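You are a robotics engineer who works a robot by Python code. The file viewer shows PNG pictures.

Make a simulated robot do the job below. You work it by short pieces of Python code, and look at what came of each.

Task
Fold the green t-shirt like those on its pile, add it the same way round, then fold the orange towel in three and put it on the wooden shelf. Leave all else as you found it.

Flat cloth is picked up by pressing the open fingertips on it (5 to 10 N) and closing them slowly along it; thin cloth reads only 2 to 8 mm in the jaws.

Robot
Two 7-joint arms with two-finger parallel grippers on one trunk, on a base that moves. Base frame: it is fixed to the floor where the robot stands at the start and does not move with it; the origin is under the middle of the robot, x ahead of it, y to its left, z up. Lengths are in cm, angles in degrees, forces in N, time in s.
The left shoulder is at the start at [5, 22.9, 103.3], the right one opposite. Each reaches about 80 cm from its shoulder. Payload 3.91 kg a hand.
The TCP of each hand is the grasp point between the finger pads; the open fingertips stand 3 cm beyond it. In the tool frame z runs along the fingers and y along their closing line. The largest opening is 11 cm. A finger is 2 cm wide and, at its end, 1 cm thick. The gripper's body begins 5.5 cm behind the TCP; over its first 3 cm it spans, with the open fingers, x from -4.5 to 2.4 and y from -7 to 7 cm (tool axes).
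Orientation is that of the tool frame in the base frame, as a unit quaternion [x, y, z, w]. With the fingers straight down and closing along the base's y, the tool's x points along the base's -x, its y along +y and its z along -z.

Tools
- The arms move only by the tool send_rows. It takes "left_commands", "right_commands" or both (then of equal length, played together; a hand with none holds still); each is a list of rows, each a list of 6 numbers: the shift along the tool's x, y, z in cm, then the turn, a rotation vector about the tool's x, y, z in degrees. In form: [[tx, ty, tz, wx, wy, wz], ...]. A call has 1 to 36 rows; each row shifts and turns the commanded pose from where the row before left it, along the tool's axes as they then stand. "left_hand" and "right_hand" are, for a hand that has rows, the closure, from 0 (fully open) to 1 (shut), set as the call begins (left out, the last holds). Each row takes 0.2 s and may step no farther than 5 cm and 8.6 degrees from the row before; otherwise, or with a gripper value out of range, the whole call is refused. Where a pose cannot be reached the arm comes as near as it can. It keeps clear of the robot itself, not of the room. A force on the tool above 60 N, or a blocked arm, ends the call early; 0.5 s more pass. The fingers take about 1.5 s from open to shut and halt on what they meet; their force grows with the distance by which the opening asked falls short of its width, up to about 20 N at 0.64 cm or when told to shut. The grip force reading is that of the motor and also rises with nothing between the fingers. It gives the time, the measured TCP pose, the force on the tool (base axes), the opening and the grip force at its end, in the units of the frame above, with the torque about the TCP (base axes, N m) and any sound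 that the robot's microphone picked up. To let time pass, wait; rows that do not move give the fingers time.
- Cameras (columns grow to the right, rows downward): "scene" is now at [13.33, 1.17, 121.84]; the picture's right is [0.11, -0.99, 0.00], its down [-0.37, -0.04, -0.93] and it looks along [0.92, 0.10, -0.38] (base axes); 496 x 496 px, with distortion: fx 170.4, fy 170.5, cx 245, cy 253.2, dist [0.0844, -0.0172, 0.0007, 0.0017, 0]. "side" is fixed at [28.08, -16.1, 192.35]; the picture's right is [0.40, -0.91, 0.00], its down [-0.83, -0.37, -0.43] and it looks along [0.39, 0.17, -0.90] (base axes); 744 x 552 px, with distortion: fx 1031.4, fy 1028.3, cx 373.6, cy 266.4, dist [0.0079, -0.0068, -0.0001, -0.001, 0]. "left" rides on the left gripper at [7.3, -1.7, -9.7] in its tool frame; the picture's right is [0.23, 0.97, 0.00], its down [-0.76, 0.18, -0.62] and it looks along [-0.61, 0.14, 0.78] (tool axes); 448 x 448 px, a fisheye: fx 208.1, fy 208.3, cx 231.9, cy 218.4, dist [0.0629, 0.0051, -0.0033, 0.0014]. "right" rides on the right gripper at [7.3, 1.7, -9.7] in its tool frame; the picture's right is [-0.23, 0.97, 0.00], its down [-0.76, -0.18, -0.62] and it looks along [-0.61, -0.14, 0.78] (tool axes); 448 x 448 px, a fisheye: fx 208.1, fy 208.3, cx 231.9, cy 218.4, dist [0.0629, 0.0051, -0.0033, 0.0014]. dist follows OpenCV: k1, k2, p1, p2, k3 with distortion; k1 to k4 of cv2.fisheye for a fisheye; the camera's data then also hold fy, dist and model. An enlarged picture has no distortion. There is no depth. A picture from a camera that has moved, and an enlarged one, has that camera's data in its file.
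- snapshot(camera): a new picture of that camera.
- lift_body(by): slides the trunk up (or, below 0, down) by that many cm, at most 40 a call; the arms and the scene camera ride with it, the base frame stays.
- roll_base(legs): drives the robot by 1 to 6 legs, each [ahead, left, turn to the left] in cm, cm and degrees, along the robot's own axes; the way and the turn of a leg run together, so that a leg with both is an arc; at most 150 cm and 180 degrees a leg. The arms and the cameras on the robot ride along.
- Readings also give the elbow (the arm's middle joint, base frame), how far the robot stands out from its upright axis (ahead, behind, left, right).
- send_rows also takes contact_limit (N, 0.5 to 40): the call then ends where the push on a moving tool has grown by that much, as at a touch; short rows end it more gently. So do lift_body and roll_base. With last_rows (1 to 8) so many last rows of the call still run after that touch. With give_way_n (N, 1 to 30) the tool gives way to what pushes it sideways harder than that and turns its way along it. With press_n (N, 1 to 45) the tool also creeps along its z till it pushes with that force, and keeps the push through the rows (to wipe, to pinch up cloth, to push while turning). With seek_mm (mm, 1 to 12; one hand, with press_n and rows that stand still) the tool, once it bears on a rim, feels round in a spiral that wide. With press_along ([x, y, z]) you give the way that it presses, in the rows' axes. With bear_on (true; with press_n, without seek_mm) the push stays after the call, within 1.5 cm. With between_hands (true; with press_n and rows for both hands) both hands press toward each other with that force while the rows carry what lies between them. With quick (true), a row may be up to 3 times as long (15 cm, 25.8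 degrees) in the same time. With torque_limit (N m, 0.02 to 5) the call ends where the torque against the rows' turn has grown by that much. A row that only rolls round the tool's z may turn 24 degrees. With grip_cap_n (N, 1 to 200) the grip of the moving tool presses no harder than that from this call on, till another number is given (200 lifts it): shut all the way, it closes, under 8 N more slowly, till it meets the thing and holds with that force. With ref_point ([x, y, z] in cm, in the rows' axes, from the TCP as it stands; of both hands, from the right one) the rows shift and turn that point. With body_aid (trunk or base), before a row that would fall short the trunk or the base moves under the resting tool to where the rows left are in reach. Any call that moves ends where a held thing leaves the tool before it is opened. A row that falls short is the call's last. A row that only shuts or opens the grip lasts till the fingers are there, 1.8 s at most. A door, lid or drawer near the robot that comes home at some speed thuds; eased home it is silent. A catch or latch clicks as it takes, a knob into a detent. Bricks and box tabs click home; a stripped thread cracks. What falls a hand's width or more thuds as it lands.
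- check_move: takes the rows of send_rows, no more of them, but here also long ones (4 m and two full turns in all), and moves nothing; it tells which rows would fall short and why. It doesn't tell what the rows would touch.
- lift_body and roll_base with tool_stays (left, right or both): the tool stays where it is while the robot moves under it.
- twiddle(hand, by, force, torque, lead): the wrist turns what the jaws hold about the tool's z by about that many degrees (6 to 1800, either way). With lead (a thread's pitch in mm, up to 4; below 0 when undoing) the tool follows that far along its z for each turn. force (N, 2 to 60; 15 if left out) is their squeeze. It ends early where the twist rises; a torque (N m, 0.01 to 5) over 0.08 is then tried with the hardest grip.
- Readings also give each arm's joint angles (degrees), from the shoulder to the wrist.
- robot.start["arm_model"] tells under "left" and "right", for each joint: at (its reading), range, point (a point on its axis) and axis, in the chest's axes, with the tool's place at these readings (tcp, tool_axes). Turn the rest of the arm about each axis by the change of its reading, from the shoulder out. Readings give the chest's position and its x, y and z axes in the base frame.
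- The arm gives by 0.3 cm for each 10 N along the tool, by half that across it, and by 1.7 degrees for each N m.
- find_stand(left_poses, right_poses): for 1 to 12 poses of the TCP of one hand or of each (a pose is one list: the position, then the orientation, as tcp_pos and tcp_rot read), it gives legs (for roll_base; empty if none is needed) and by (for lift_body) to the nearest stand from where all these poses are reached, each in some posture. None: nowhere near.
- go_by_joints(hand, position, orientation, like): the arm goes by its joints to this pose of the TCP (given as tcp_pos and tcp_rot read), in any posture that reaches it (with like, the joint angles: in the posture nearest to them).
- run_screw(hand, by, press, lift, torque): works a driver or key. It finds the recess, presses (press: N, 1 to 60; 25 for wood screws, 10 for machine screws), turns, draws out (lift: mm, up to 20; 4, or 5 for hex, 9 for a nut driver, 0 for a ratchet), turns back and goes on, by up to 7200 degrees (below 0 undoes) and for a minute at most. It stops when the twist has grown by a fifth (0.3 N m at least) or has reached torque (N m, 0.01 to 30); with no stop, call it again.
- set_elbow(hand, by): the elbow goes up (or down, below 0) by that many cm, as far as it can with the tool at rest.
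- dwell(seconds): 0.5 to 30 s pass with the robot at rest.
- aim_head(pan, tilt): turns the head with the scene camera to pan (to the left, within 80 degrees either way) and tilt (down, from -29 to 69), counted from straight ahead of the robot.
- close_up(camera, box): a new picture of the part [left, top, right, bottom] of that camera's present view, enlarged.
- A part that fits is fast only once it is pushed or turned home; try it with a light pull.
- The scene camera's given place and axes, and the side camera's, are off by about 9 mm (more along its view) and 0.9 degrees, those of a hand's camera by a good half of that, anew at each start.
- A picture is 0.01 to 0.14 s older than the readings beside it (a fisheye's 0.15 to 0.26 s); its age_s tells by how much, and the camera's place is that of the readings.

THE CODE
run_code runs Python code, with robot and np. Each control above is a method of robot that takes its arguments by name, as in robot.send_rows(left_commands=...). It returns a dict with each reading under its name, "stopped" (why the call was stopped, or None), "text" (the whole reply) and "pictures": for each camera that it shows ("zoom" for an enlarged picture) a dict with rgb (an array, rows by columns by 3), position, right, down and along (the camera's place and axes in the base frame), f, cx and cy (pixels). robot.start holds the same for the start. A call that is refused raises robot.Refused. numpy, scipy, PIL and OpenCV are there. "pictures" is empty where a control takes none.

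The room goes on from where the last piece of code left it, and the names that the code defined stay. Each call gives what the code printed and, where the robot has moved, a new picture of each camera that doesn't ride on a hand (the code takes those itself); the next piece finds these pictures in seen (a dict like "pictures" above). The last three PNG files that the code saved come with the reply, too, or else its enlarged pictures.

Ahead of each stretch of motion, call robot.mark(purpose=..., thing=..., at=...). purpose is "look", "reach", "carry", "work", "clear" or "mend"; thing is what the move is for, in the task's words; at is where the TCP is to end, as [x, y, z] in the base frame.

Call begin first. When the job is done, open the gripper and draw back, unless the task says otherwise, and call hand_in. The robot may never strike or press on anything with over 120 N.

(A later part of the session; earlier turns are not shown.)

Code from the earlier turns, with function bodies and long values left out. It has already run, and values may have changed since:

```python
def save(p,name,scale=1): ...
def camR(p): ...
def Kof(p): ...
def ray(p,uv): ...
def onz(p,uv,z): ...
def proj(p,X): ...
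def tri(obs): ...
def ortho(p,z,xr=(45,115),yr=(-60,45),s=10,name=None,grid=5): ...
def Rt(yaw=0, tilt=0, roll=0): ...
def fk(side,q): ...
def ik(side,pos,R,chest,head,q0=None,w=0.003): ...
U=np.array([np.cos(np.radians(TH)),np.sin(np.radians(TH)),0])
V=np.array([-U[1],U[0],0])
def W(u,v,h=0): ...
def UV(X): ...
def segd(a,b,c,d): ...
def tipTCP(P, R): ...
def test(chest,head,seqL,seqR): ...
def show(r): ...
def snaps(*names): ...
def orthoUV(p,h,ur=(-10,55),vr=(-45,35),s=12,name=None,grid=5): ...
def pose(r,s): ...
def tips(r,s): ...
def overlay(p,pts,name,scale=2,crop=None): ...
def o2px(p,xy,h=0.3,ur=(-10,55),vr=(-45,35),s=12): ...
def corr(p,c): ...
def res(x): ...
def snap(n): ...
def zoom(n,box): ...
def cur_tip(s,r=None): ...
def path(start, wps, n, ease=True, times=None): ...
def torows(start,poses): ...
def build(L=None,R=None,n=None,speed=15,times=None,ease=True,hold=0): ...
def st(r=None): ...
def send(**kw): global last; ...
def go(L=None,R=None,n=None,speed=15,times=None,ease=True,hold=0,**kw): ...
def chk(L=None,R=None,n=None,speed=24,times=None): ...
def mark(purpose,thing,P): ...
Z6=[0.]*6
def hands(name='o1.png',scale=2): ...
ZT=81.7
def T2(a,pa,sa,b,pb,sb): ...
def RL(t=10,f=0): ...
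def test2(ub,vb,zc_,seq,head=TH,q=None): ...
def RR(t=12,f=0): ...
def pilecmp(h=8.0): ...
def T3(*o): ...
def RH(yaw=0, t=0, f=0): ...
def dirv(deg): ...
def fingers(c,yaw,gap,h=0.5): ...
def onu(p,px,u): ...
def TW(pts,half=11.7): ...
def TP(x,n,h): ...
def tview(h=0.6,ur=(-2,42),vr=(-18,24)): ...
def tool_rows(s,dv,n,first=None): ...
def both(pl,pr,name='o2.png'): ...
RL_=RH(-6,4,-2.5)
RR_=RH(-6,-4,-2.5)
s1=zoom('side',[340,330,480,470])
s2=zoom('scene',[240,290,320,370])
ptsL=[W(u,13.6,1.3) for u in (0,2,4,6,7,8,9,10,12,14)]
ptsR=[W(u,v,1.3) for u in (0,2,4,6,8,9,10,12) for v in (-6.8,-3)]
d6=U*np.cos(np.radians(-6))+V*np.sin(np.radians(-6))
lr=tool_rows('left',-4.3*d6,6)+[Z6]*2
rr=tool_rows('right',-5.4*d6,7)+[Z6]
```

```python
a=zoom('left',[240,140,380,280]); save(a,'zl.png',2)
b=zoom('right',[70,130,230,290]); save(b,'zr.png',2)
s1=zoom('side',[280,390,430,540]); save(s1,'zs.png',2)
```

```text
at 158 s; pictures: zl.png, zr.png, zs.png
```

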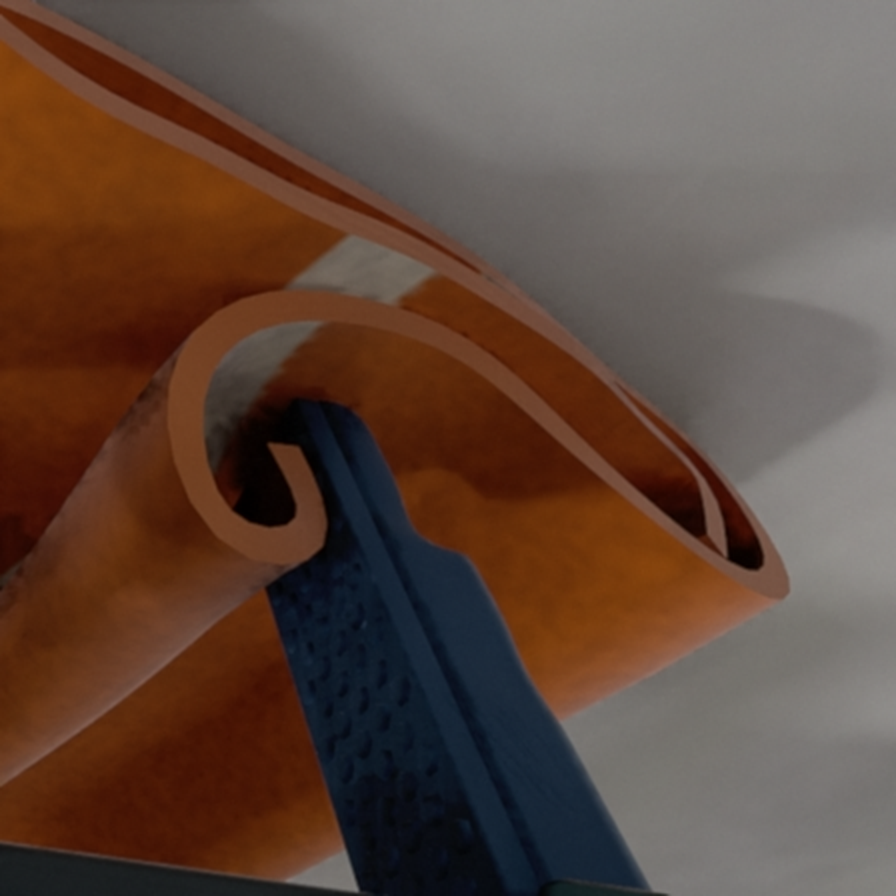

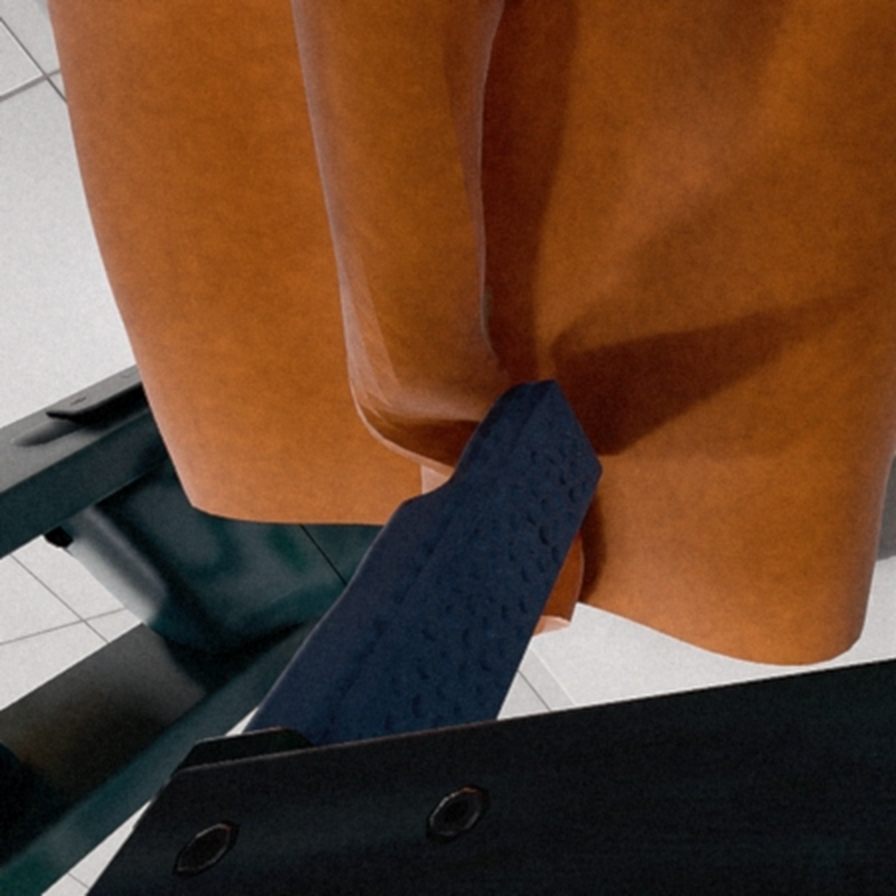

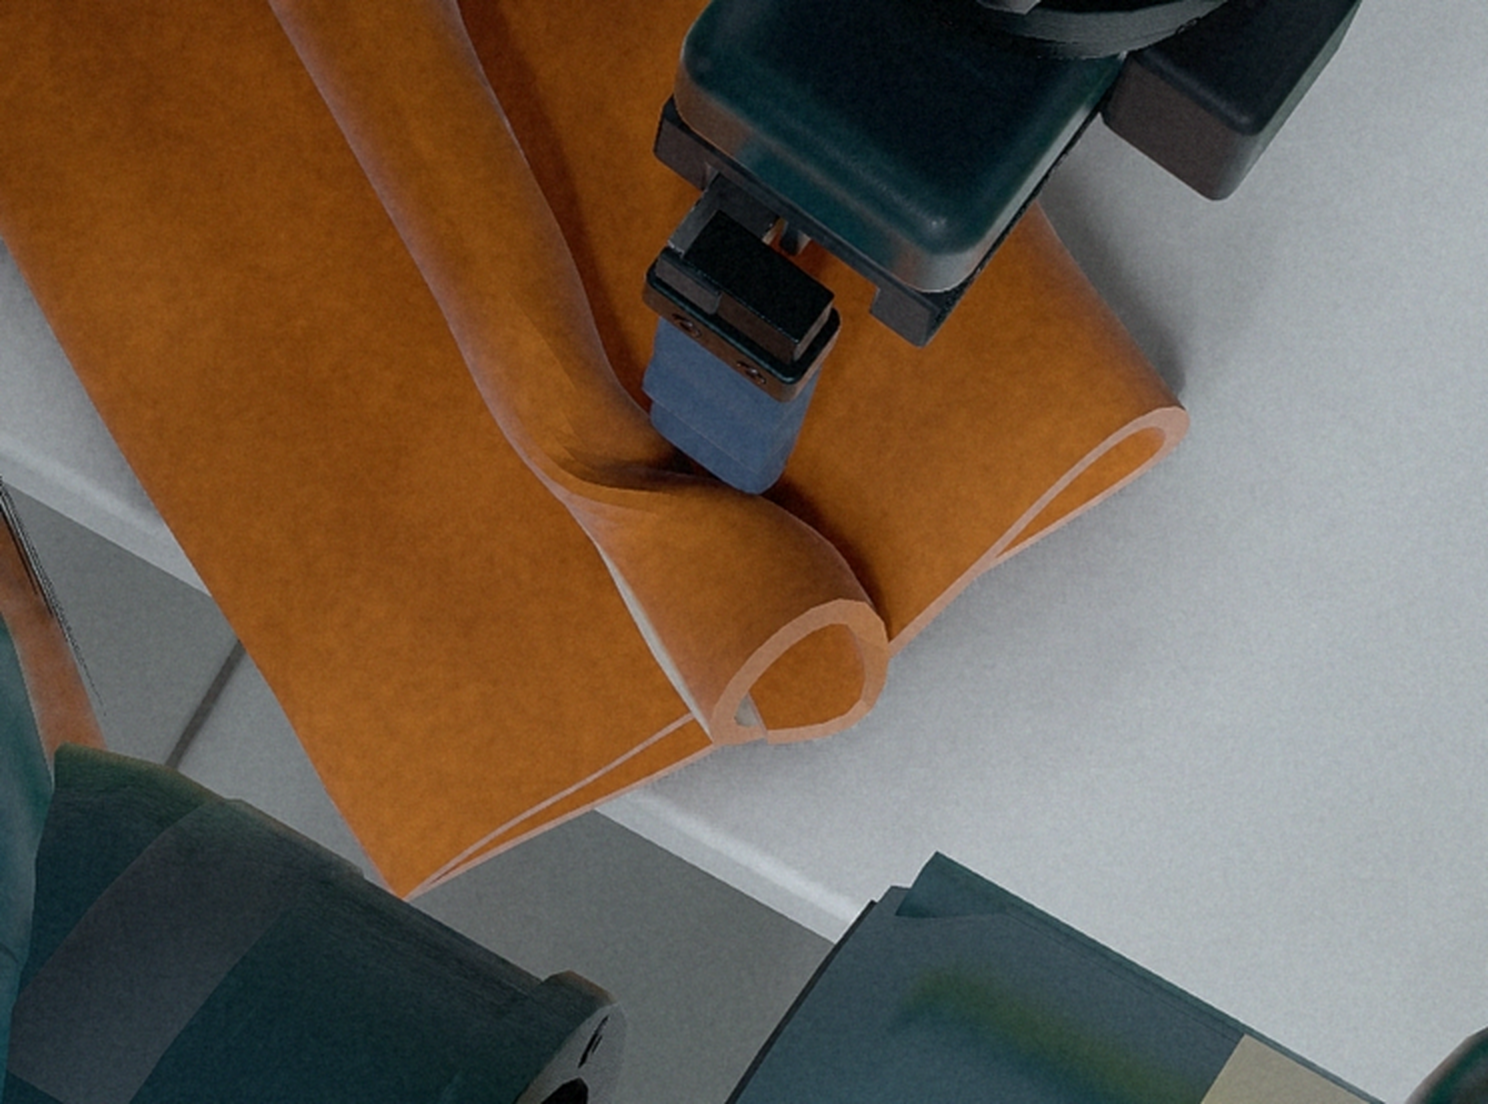

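```python
for ub,zc in [(-46,122.3),(-50,122.3),(-54,122.3),(-52,114)]:
    print('ub',ub,'zc',zc)
    seq=[((W(11,12.5,1.2),RH(-12,4,12)),(W(0,-7,1.2),RH(-12,-4,12))),
         ((W(-5,13,1.2),RH(0,4,12)),(W(-5,-9,1.2),RH(0,-4,12))),
         ((W(-14,12,2.5),RH(0,0,55)),(W(-14,-7,2.5),RH(0,0,55))),
         ((W(-8.5,12,0.5),RH(0,0,55)),(W(-8.5,-7,0.5),RH(0,0,55))),
         ((W(-3,12,28),RH(0,0,45)),(W(-3,-7,28),RH(0,0,45)))]
    test2(ub,2.6,zc,seq)
```

```text
ub -46 zc 122.3
eL 0.0 eR 0.0 d 22.8 L [  78.   22. -104.   70.   80.  -57.  -49.] [-12.  35.  34.] R [  89.   25. -122.  100. -112.   54.    7.] [-12. -32.  39.]
eL 0.0 eR 0.0 d 22.4 L [  73.   36. -105.  111.   55.  -67.   -6.] [-16.  42.  32.] R [  91.   31. -127.  112. -120.   52.    3.] [-14. -35.  40.]
eL 0.0 eR 2.1 d 16.7 L [  54.   26. -125.  128.  -16. -106.   28.] [-19.  38.  23.] R [  78.    1. -144.  128. -161.  108.   62.] [-11. -19.  33.]
eL 0.0 eR 2.4 d 16.4 L [  58.   28. -122.  120.  -12.  -95.   28.] [-18.  38.  25.] R [  82.    3. -144.  120. -161.   96.   58.] [-11. -21.  34.]
eL 0.0 eR 0.0 d 19.0 L [  88.   35.  -81.  136.   49. -103.    4.] [-14.  42.  40.] R [ 119.   33. -110.  137. -121.   81.   19.] [-17. -35.  53.]
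ub -50 zc 122.3
eL 0.0 eR 0.0 d 22.8 L [  76.   16. -100.   55.   83.  -58.  -60.] [-16.  32.  33.] R [  88.   23. -121.   90. -107.   53.   -1.] [-16. -31.  38.]
eL 0.0 eR 0.0 d 22.4 L [  72.   34. -101.  103.   59.  -66.  -13.] [-20.  41.  32.] R [  90.   30. -124.  104. -113.   51.   -6.] [-17. -34.  39.]
eL 0.0 eR 2.0 d 16.9 L [  54.   30. -118.  125.  -14.  -98.   23.] [-23.  39.  24.] R [  83.    3. -144.  125. -161.  100.   60.] [-14. -21.  35.]
eL 0.0 eR 2.3 d 16.6 L [  57.   30. -116.  116.  -11.  -88.   23.] [-22.  39.  25.] R [  85.    5. -144.  115. -161.   88.   55.] [-14. -22.  36.]
eL 0.0 eR 0.0 d 19.0 L [ 87.  35. -80. 129.  47. -98.  -3.] [-19.  42.  39.] R [ 122.   32. -115.  129. -120.   74.   15.] [-21. -35.  54.]
ub -54 zc 122.3
eL 0.0 eR 0.0 d 22.8 L [ 74.   6. -95.  33.  87. -60. -74.] [-19.  27.  32.] R [  86.   20. -118.   80. -101.   53.  -11.] [-19. -29.  38.]
eL 0.0 eR 0.0 d 22.4 L [ 70.  31. -97.  94.  62. -66. -21.] [-23.  40.  31.] R [  88.   28. -121.   94. -107.   50.  -15.] [-21. -33.  39.]
eL 0.0 eR 1.8 d 17.0 L [  53.   32. -111.  121.  -13.  -91.   18.] [-28.  40.  24.] R [  87.    5. -144.  121. -161.   92.   57.] [-18. -22.  37.]
eL 0.0 eR 2.0 d 16.9 L [  55.   31. -109.  111.   -9.  -81.   18.] [-27.  40.  24.] R [  87.    7. -144.  110. -161.   80.   52.] [-18. -23.  37.]
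eL 0.0 eR 0.0 d 19.0 L [ 84.  34. -78. 121.  45. -94.  -9.] [-22.  41.  38.] R [ 123.   30. -119.  121. -120.   67.   11.] [-25. -34.  55.]
ub -52 zc 114
eL 0.0 eR 0.0 d 22.8 L [ 83.  17. -96.  56.  87. -67. -62.] [-17.  32.  28.] R [  96.   25. -115.   92.  -98.   61.   -8.] [-18. -32.  34.]
eL 0.0 eR 0.0 d 22.4 L [ 82.  35. -98. 105.  70. -72. -16.] [-21.  42.  28.] R [  98.   33. -118.  106. -102.   59.  -14.] [-20. -36.  35.]
eL 0.0 eR 0.0 d 19.0 L [  68.   30. -115.  136.   -0. -103.   21.] [-22.  40.  21.] R [  96.    9. -141.  136. -161.   98.   56.] [-16. -24.  34.]
eL 0.0 eR 0.2 d 18.8 L [  70.   32. -114.  126.    2.  -92.   20.] [-22.  40.  22.] R [  99.    9. -144.  126. -161.   85.   56.] [-16. -24.  36.]
eL 0.0 eR 0.0 d 19.0 L [ 98.  34. -75. 121.  60. -99.  -9.] [-20.  41.  36.] R [ 128.   34. -108.  121. -107.   75.    1.] [-25. -36.  48.]
at 158 s; pictures: none, as the robot has not moved
```

```python
mark('mend','orange towel',W(10.5,11,9))
pl,Rl=cur_tip('left'); pr,Rr=cur_tip('right')
go(L=[(W(3.3,13.6,5.0),Rl)],R=[(W(3.5,-6.3,5.0),Rr)],n=3,ease=False)
go(L=[(W(5,13,6.6),RH(-10,4,3)),(W(10.3,11.5,6.0),RH(-15,4,10))],R=[(W(0.8,-6.6,6.0),RH(-12,-4,10))],n=7,left_hand=1,right_hand=1)
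hands('hands.png')
tview(1.6,ur=(-14,20),vr=(-18,24))
```

```text
t 159.1 stopped None
  left tip uvh [ 3.34 13.68  4.98] F [0.8, -0.1, -0.1] gap 8.54 grip 0.0 q [82.4, 38.9, -111.2, 124.8, 72.8, -69.1, -6.5]
  right tip uvh [ 3.49 -6.36  4.97] F [0.6, -0.1, 0.2] gap 10.78 grip 0.0 q [91.9, 31.1, -121.2, 123.6, -104.6, 59.6, 10.5]
  >> ["left joints allow a turn about the tool's z of: [170.0, -200.0]", "right joints allow a turn about the tool's z of: [170.0, -190.0]"]
t 161.2 stopped None
  left tip uvh [10.25 11.55  5.96] F [0.5, -0.4, 0.0] gap 0.0 grip 15.3 q [85.1, 36.2, -111.0, 120.0, 64.9, -64.8, -14.9]
  right tip uvh [ 0.82 -6.53  6.03] F [0.7, 0.4, -0.3] gap 0.0 grip 13.8 q [91.3, 27.1, -123.2, 136.0, -124.7, 70.1, 39.1]
  >> ["left joints allow a turn about the tool's z of: [170.0, -230.0]", "right joints allow a turn about the tool's z of: [180.0, -230.0]"]
at 161 s; pictures: scene, side, hands.png, o1.png
```

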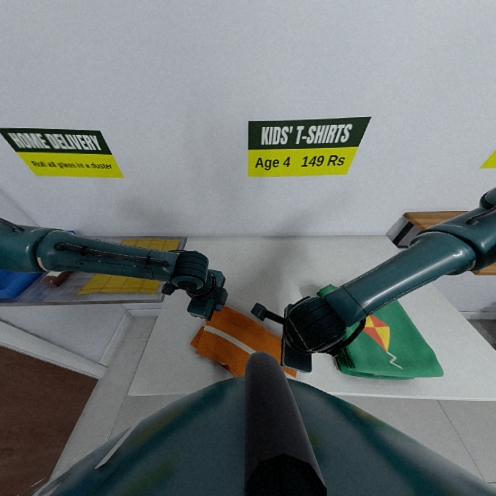

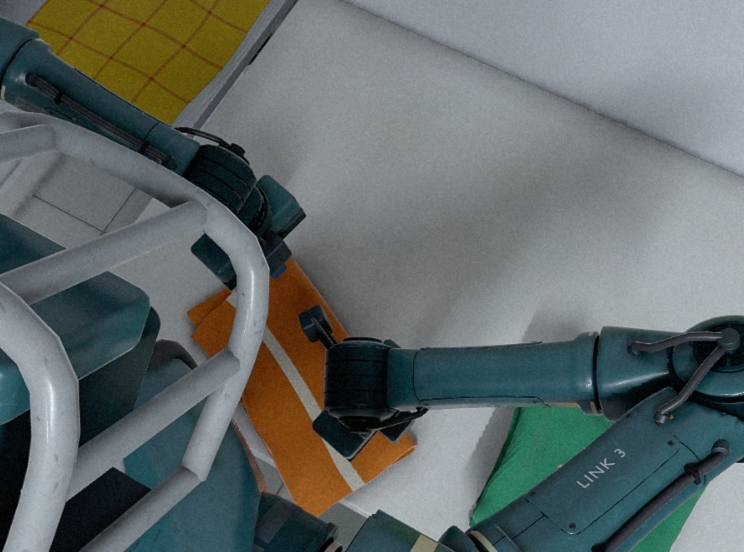

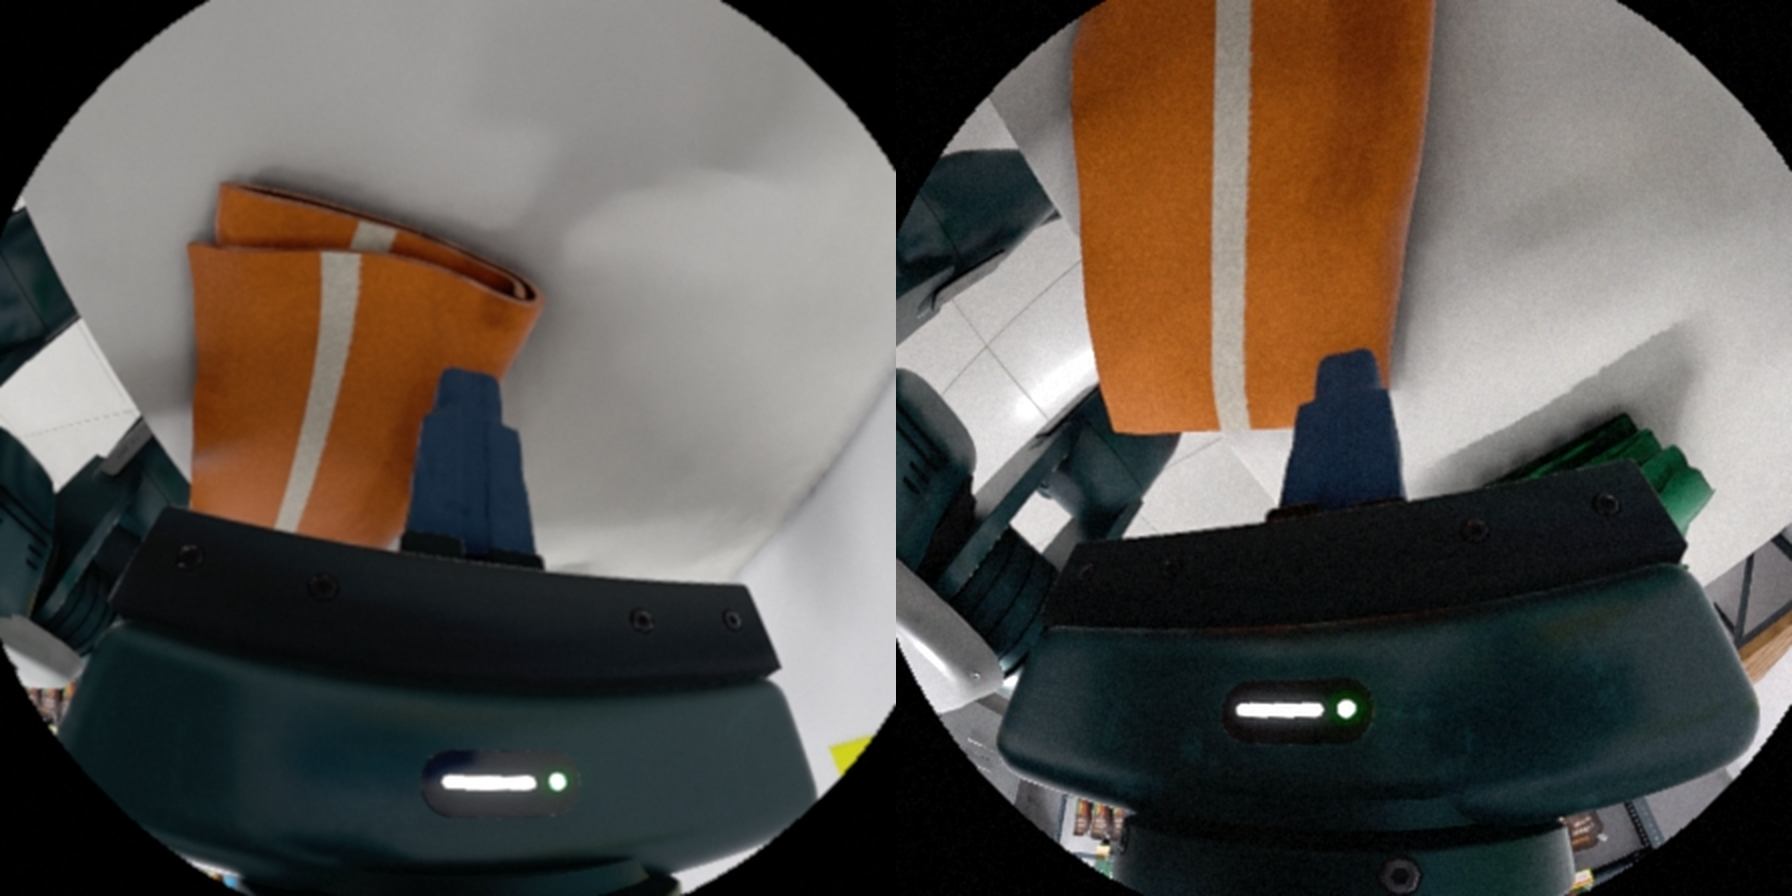

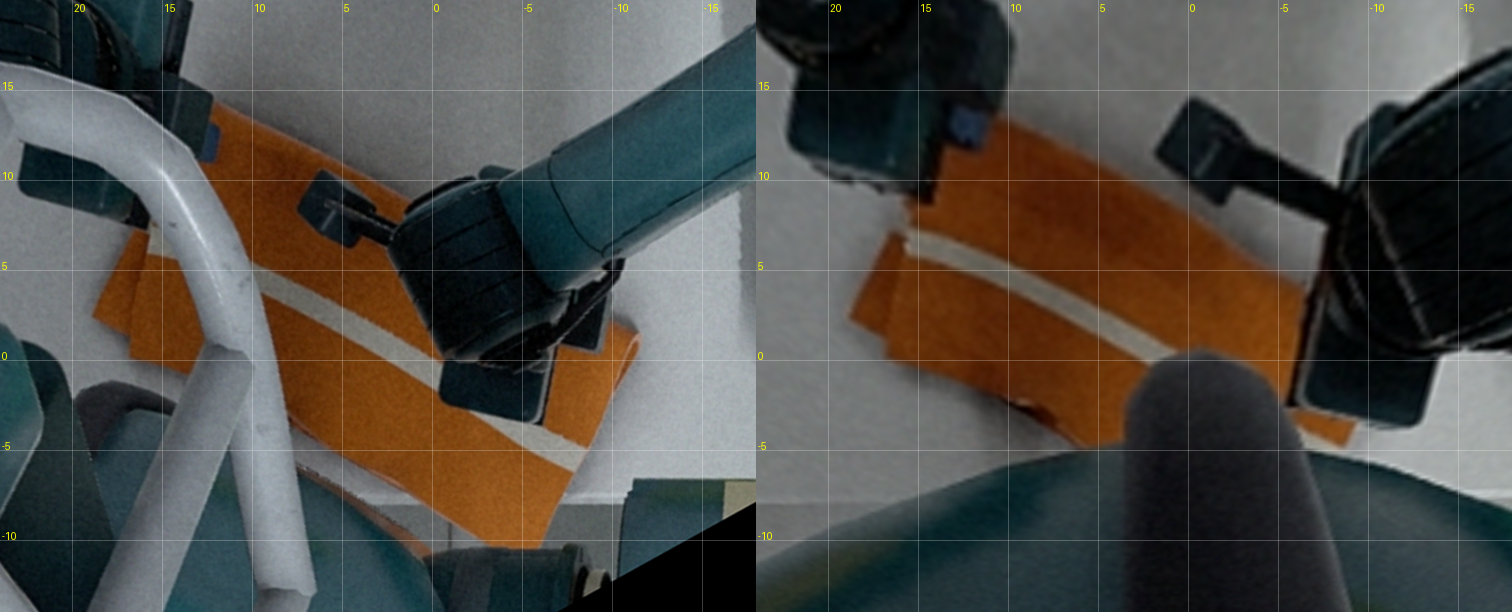

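```python
s1=zoom('side',[170,240,450,520]); save(s1,'zs.png',2)
s2=zoom('scene',[185,285,305,405]); save(s2,'zc.png',2)
a=zoom('left',[70,70,290,290]); save(a,'zl.png',2)
```

```text
at 161 s; pictures: zs.png, zc.png, zl.png
```

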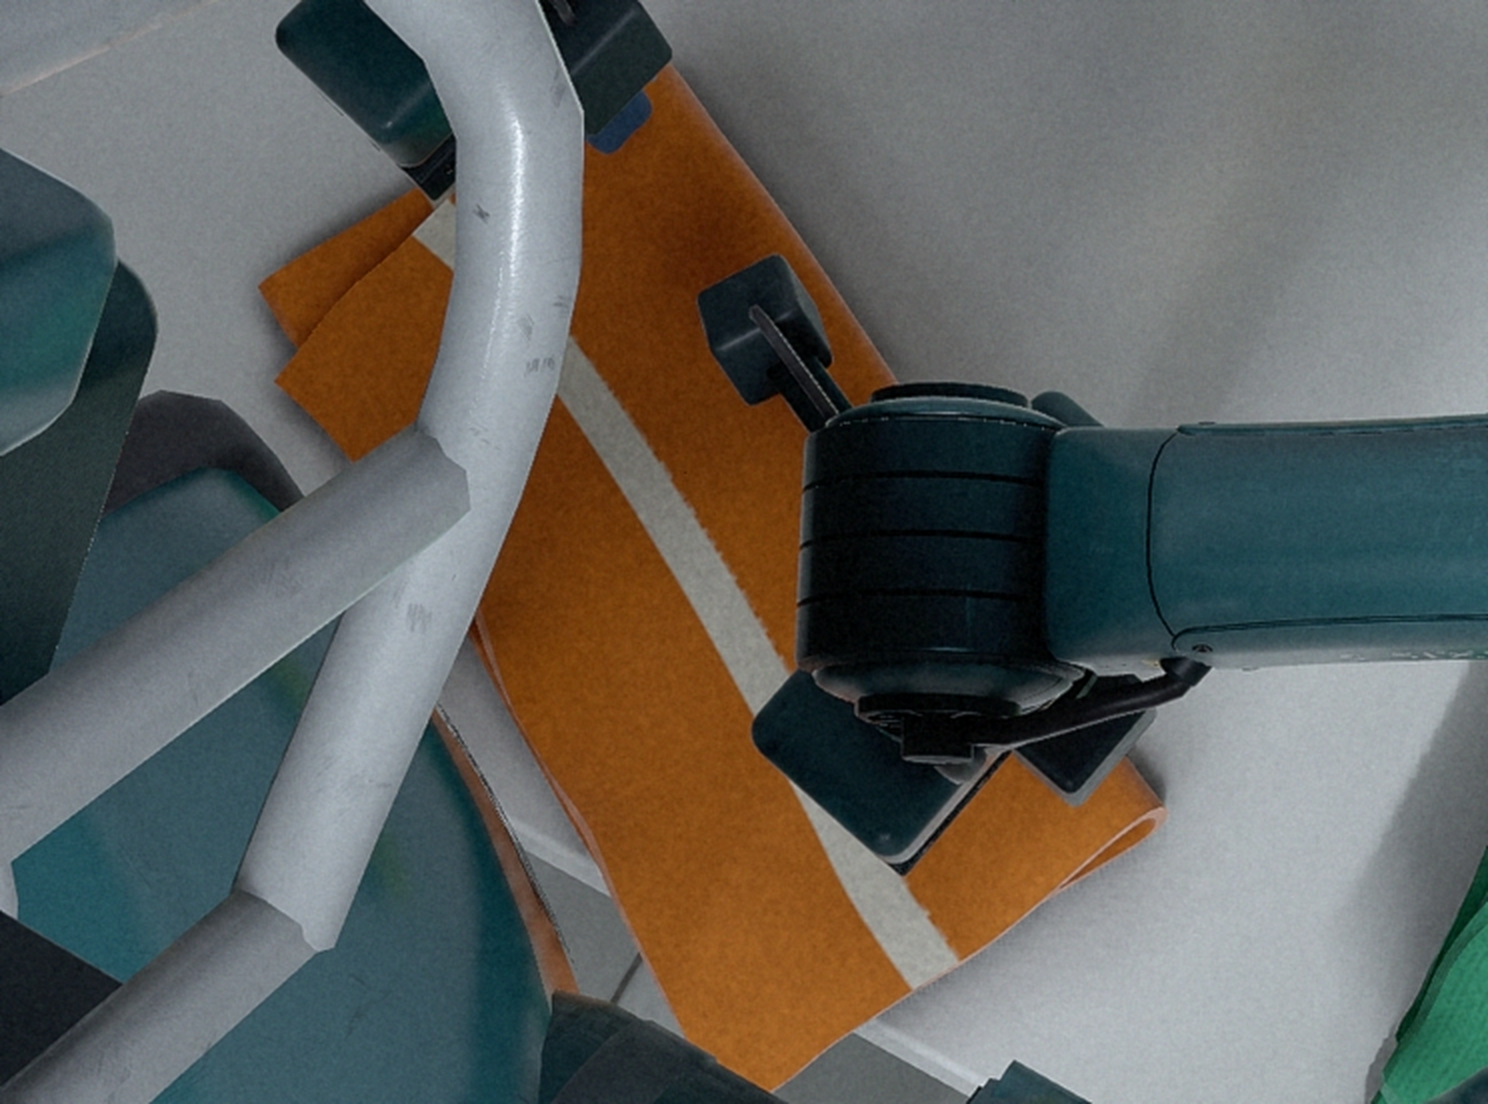

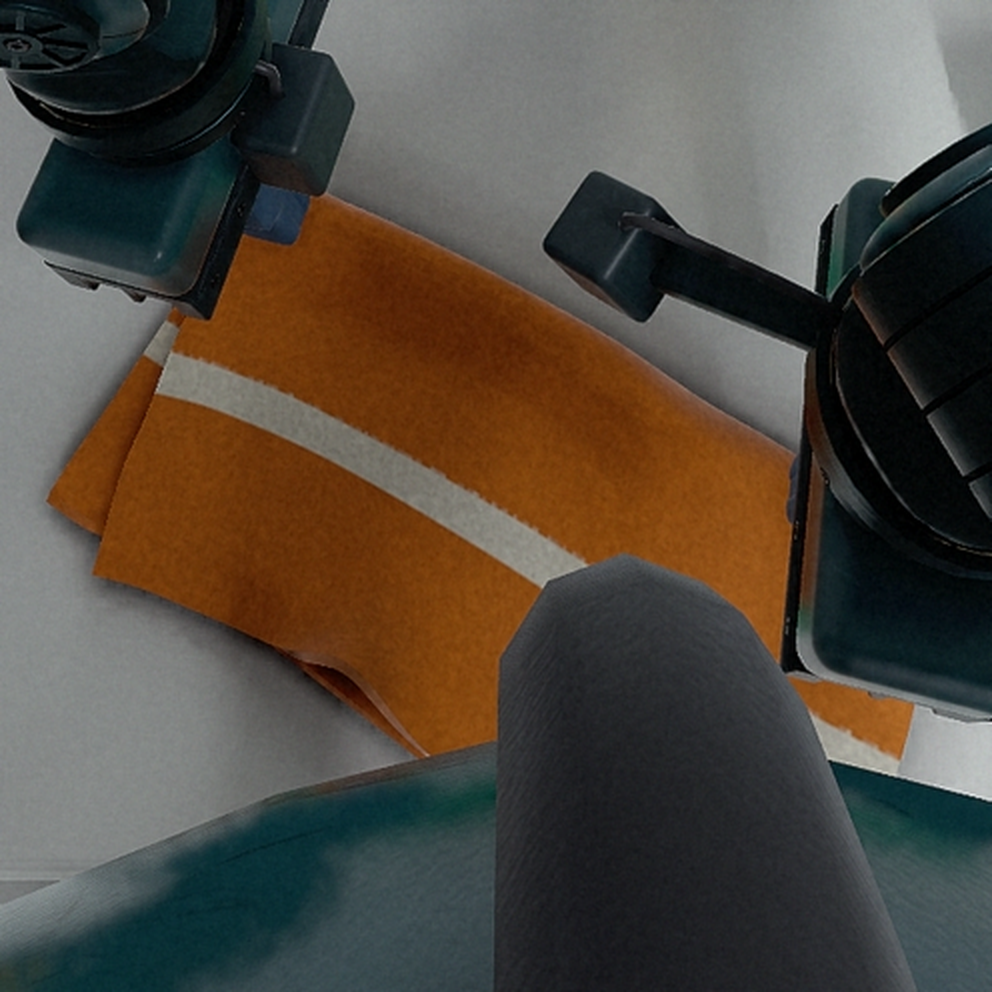

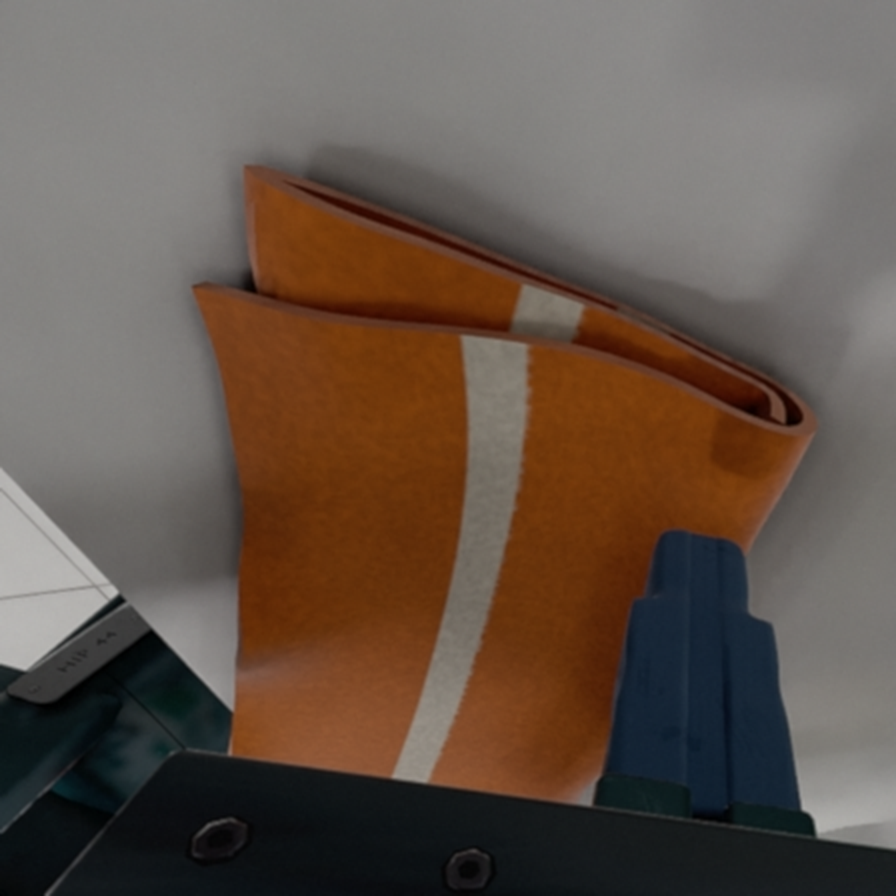

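```python
C2=np.array([1.3,-11.3]); aa=np.array([np.sin(np.radians(28.5)),np.cos(np.radians(28.5))]); bb=np.array([aa[1],-aa[0]])
pr2=C2+4.0*aa-4*bb; pl2=C2+24*aa-4*bb
print(pr2,pl2)
RLa=RH(-20,5,6); RRa=RH(-20,-4,4)
b_=build(L=[(W(*pl2,2.8),RLa)],R=[(W(*pr2,2.8),RRa)],speed=8)
print(robot.check_move(**b_)['text'])
def swing(k):
    ang=np.radians(28.5*(1-k)); r=pr2+(np.array([-1.4,pr2[1]])-pr2)*k
    l=r+20*np.array([np.sin(ang),np.cos(ang)])
    return (W(*l,1.2),RH(-20+26*k,5,6-4*k)),(W(*r,1.3),RH(-20+26*k,-4,4-4*k))
test2(-27.3,2.6,122.3,[swing(k) for k in (0,0.5,1)])
```

```text
[-0.31 -5.88] [ 9.24 11.7 ]
every row is in reach
eL 0.0 eR 0.0 d 20.5 L [  80.   34. -114.  114.   65.  -60.  -23.] [ 4. 41. 35.] R [  83.   27. -124.  129. -126.   66.   43.] [  6. -33.  36.]
eL 0.0 eR 0.0 d 20.5 L [  77.   39. -114.  124.   58.  -65.   -3.] [ 2. 44. 34.] R [  86.   26. -127.  129. -124.   61.   30.] [  6. -33.  37.]
eL 0.0 eR 0.0 d 20.5 L [  72.   41. -114.  133.   51.  -71.   16.] [ 1. 44. 32.] R [  88.   25. -129.  128. -119.   57.   16.] [  6. -32.  38.]
at 161 s; pictures: scene, side
```

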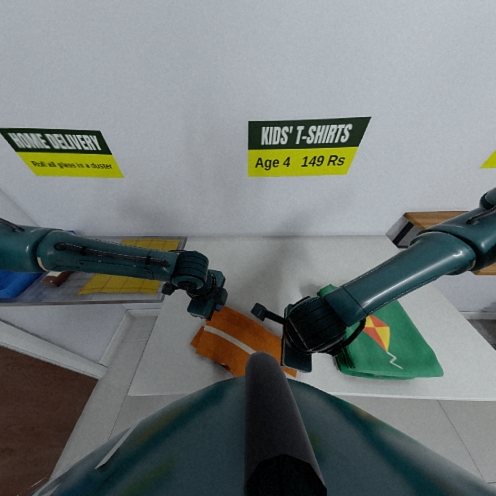

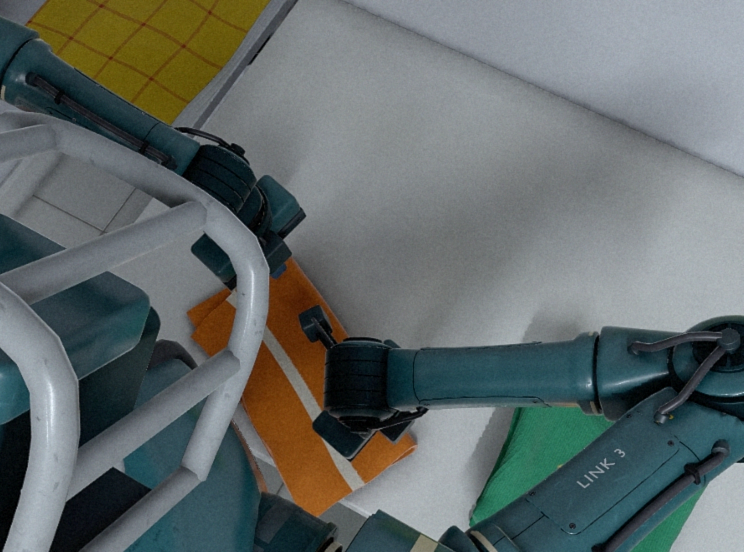

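```python
mark('reach','orange towel',W(*pl2,4.2))
send(**b_)
go(L=[(W(*pl2,0.8),RLa)],R=[(W(*pr2,0.8),RRa)],n=6,ease=False,contact_limit=4)
send(left_commands=[Z6]*3,right_commands=[Z6]*3,press_n=4)
hl=UV(cur_tip('left')[0])[2]; hr=UV(cur_tip('right')[0])[2]
wl=[];wr=[]
for k in (0.25,0.5,0.75,1):
    (a1,R1),(a2,R2)=swing(k); a1=a1.copy(); a2=a2.copy(); a1[2]=ZT+hl; a2[2]=ZT+hr
    wl.append((a1,R1)); wr.append((a2,R2))
mark('carry','orange towel',tipTCP(*wl[-1]))
go(L=wl,R=wr,n=12,times=[1,2,3,4],press_n=4)
hands('hands.png')
tview(1.6,ur=(-16,14),vr=(-18,24))
```

```text
t 162.3 stopped None
  left tip uvh [ 9.17 11.64  2.77] F [0.6, -0.1, 0.2] gap 0.0 grip 15.6 q [81.9, 35.0, -112.8, 115.9, 67.2, -61.9, -22.5]
  right tip uvh [-0.27 -5.85  2.73] F [0.9, -0.1, 0.0] gap 0.0 grip 13.2 q [85.1, 27.0, -122.9, 131.0, -124.4, 67.4, 43.0]
  >> ["left joints allow a turn about the tool's z of: [160.0, -250.0]", "right joints allow a turn about the tool's z of: [180.0, -240.0]"]
t 164.2 stopped stopped in row 6 (right hand): the force on the tool changed by as much as was asked; the commanded pose now lies on the row's line, as far along as the tool got
  left tip uvh [ 9.3  11.68  1.33] F [0.8, -0.3, 1.8] gap 0.0 grip 15.4 q [80.1, 34.5, -113.3, 114.1, 65.5, -60.7, -22.7]
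  right tip uvh [-0.29 -5.85  1.3 ] F [1.1, -0.5, 3.3] gap 0.0 grip 13.0 q [83.1, 26.7, -123.7, 129.1, -126.0, 66.4, 42.4]
  >> ["left joints allow a turn about the tool's z of: [160.0, -250.0]", "right joints allow a turn about the tool's z of: [190.0, -230.0]", "stopped in row 6 (right hand): the force on the tool changed by as much as was asked; the commanded pose now lies on the row's line, as far along as the tool got"]
t 164.9 stopped None
  left tip uvh [ 9.3  11.68  1.21] F [0.7, -0.4, 3.0] gap 0.0 grip 15.3 q [80.0, 34.5, -113.4, 114.0, 65.4, -60.7, -22.7]
  right tip uvh [-0.29 -5.85  1.3 ] F [1.0, -0.3, 3.2] gap 0.0 grip 13.4 q [83.1, 26.7, -123.8, 129.1, -126.0, 66.4, 42.4]
  >> ["left joints allow a turn about the tool's z of: [160.0, -250.0]", "right joints allow a turn about the tool's z of: [190.0, -230.0]"]
t 167.7 stopped None
  left tip uvh [-1.27 14.13  1.08] F [2.3, -1.0, 5.4] gap 0.0 grip 15.0 q [70.8, 41.4, -113.2, 132.6, 50.2, -71.0, 16.0]
  right tip uvh [-1.4  -5.88  1.24] F [1.5, 0.1, 5.3] gap 0.0 grip 13.5 q [87.1, 26.7, -127.4, 128.5, -120.1, 58.3, 14.5]
  >> ["left joints allow a turn about the tool's z of: [210.0, -230.0]", "right joints allow a turn about the tool's z of: [210.0, -200.0]"]
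at 168 s; pictures: scene, side, hands.png, o1.png
```

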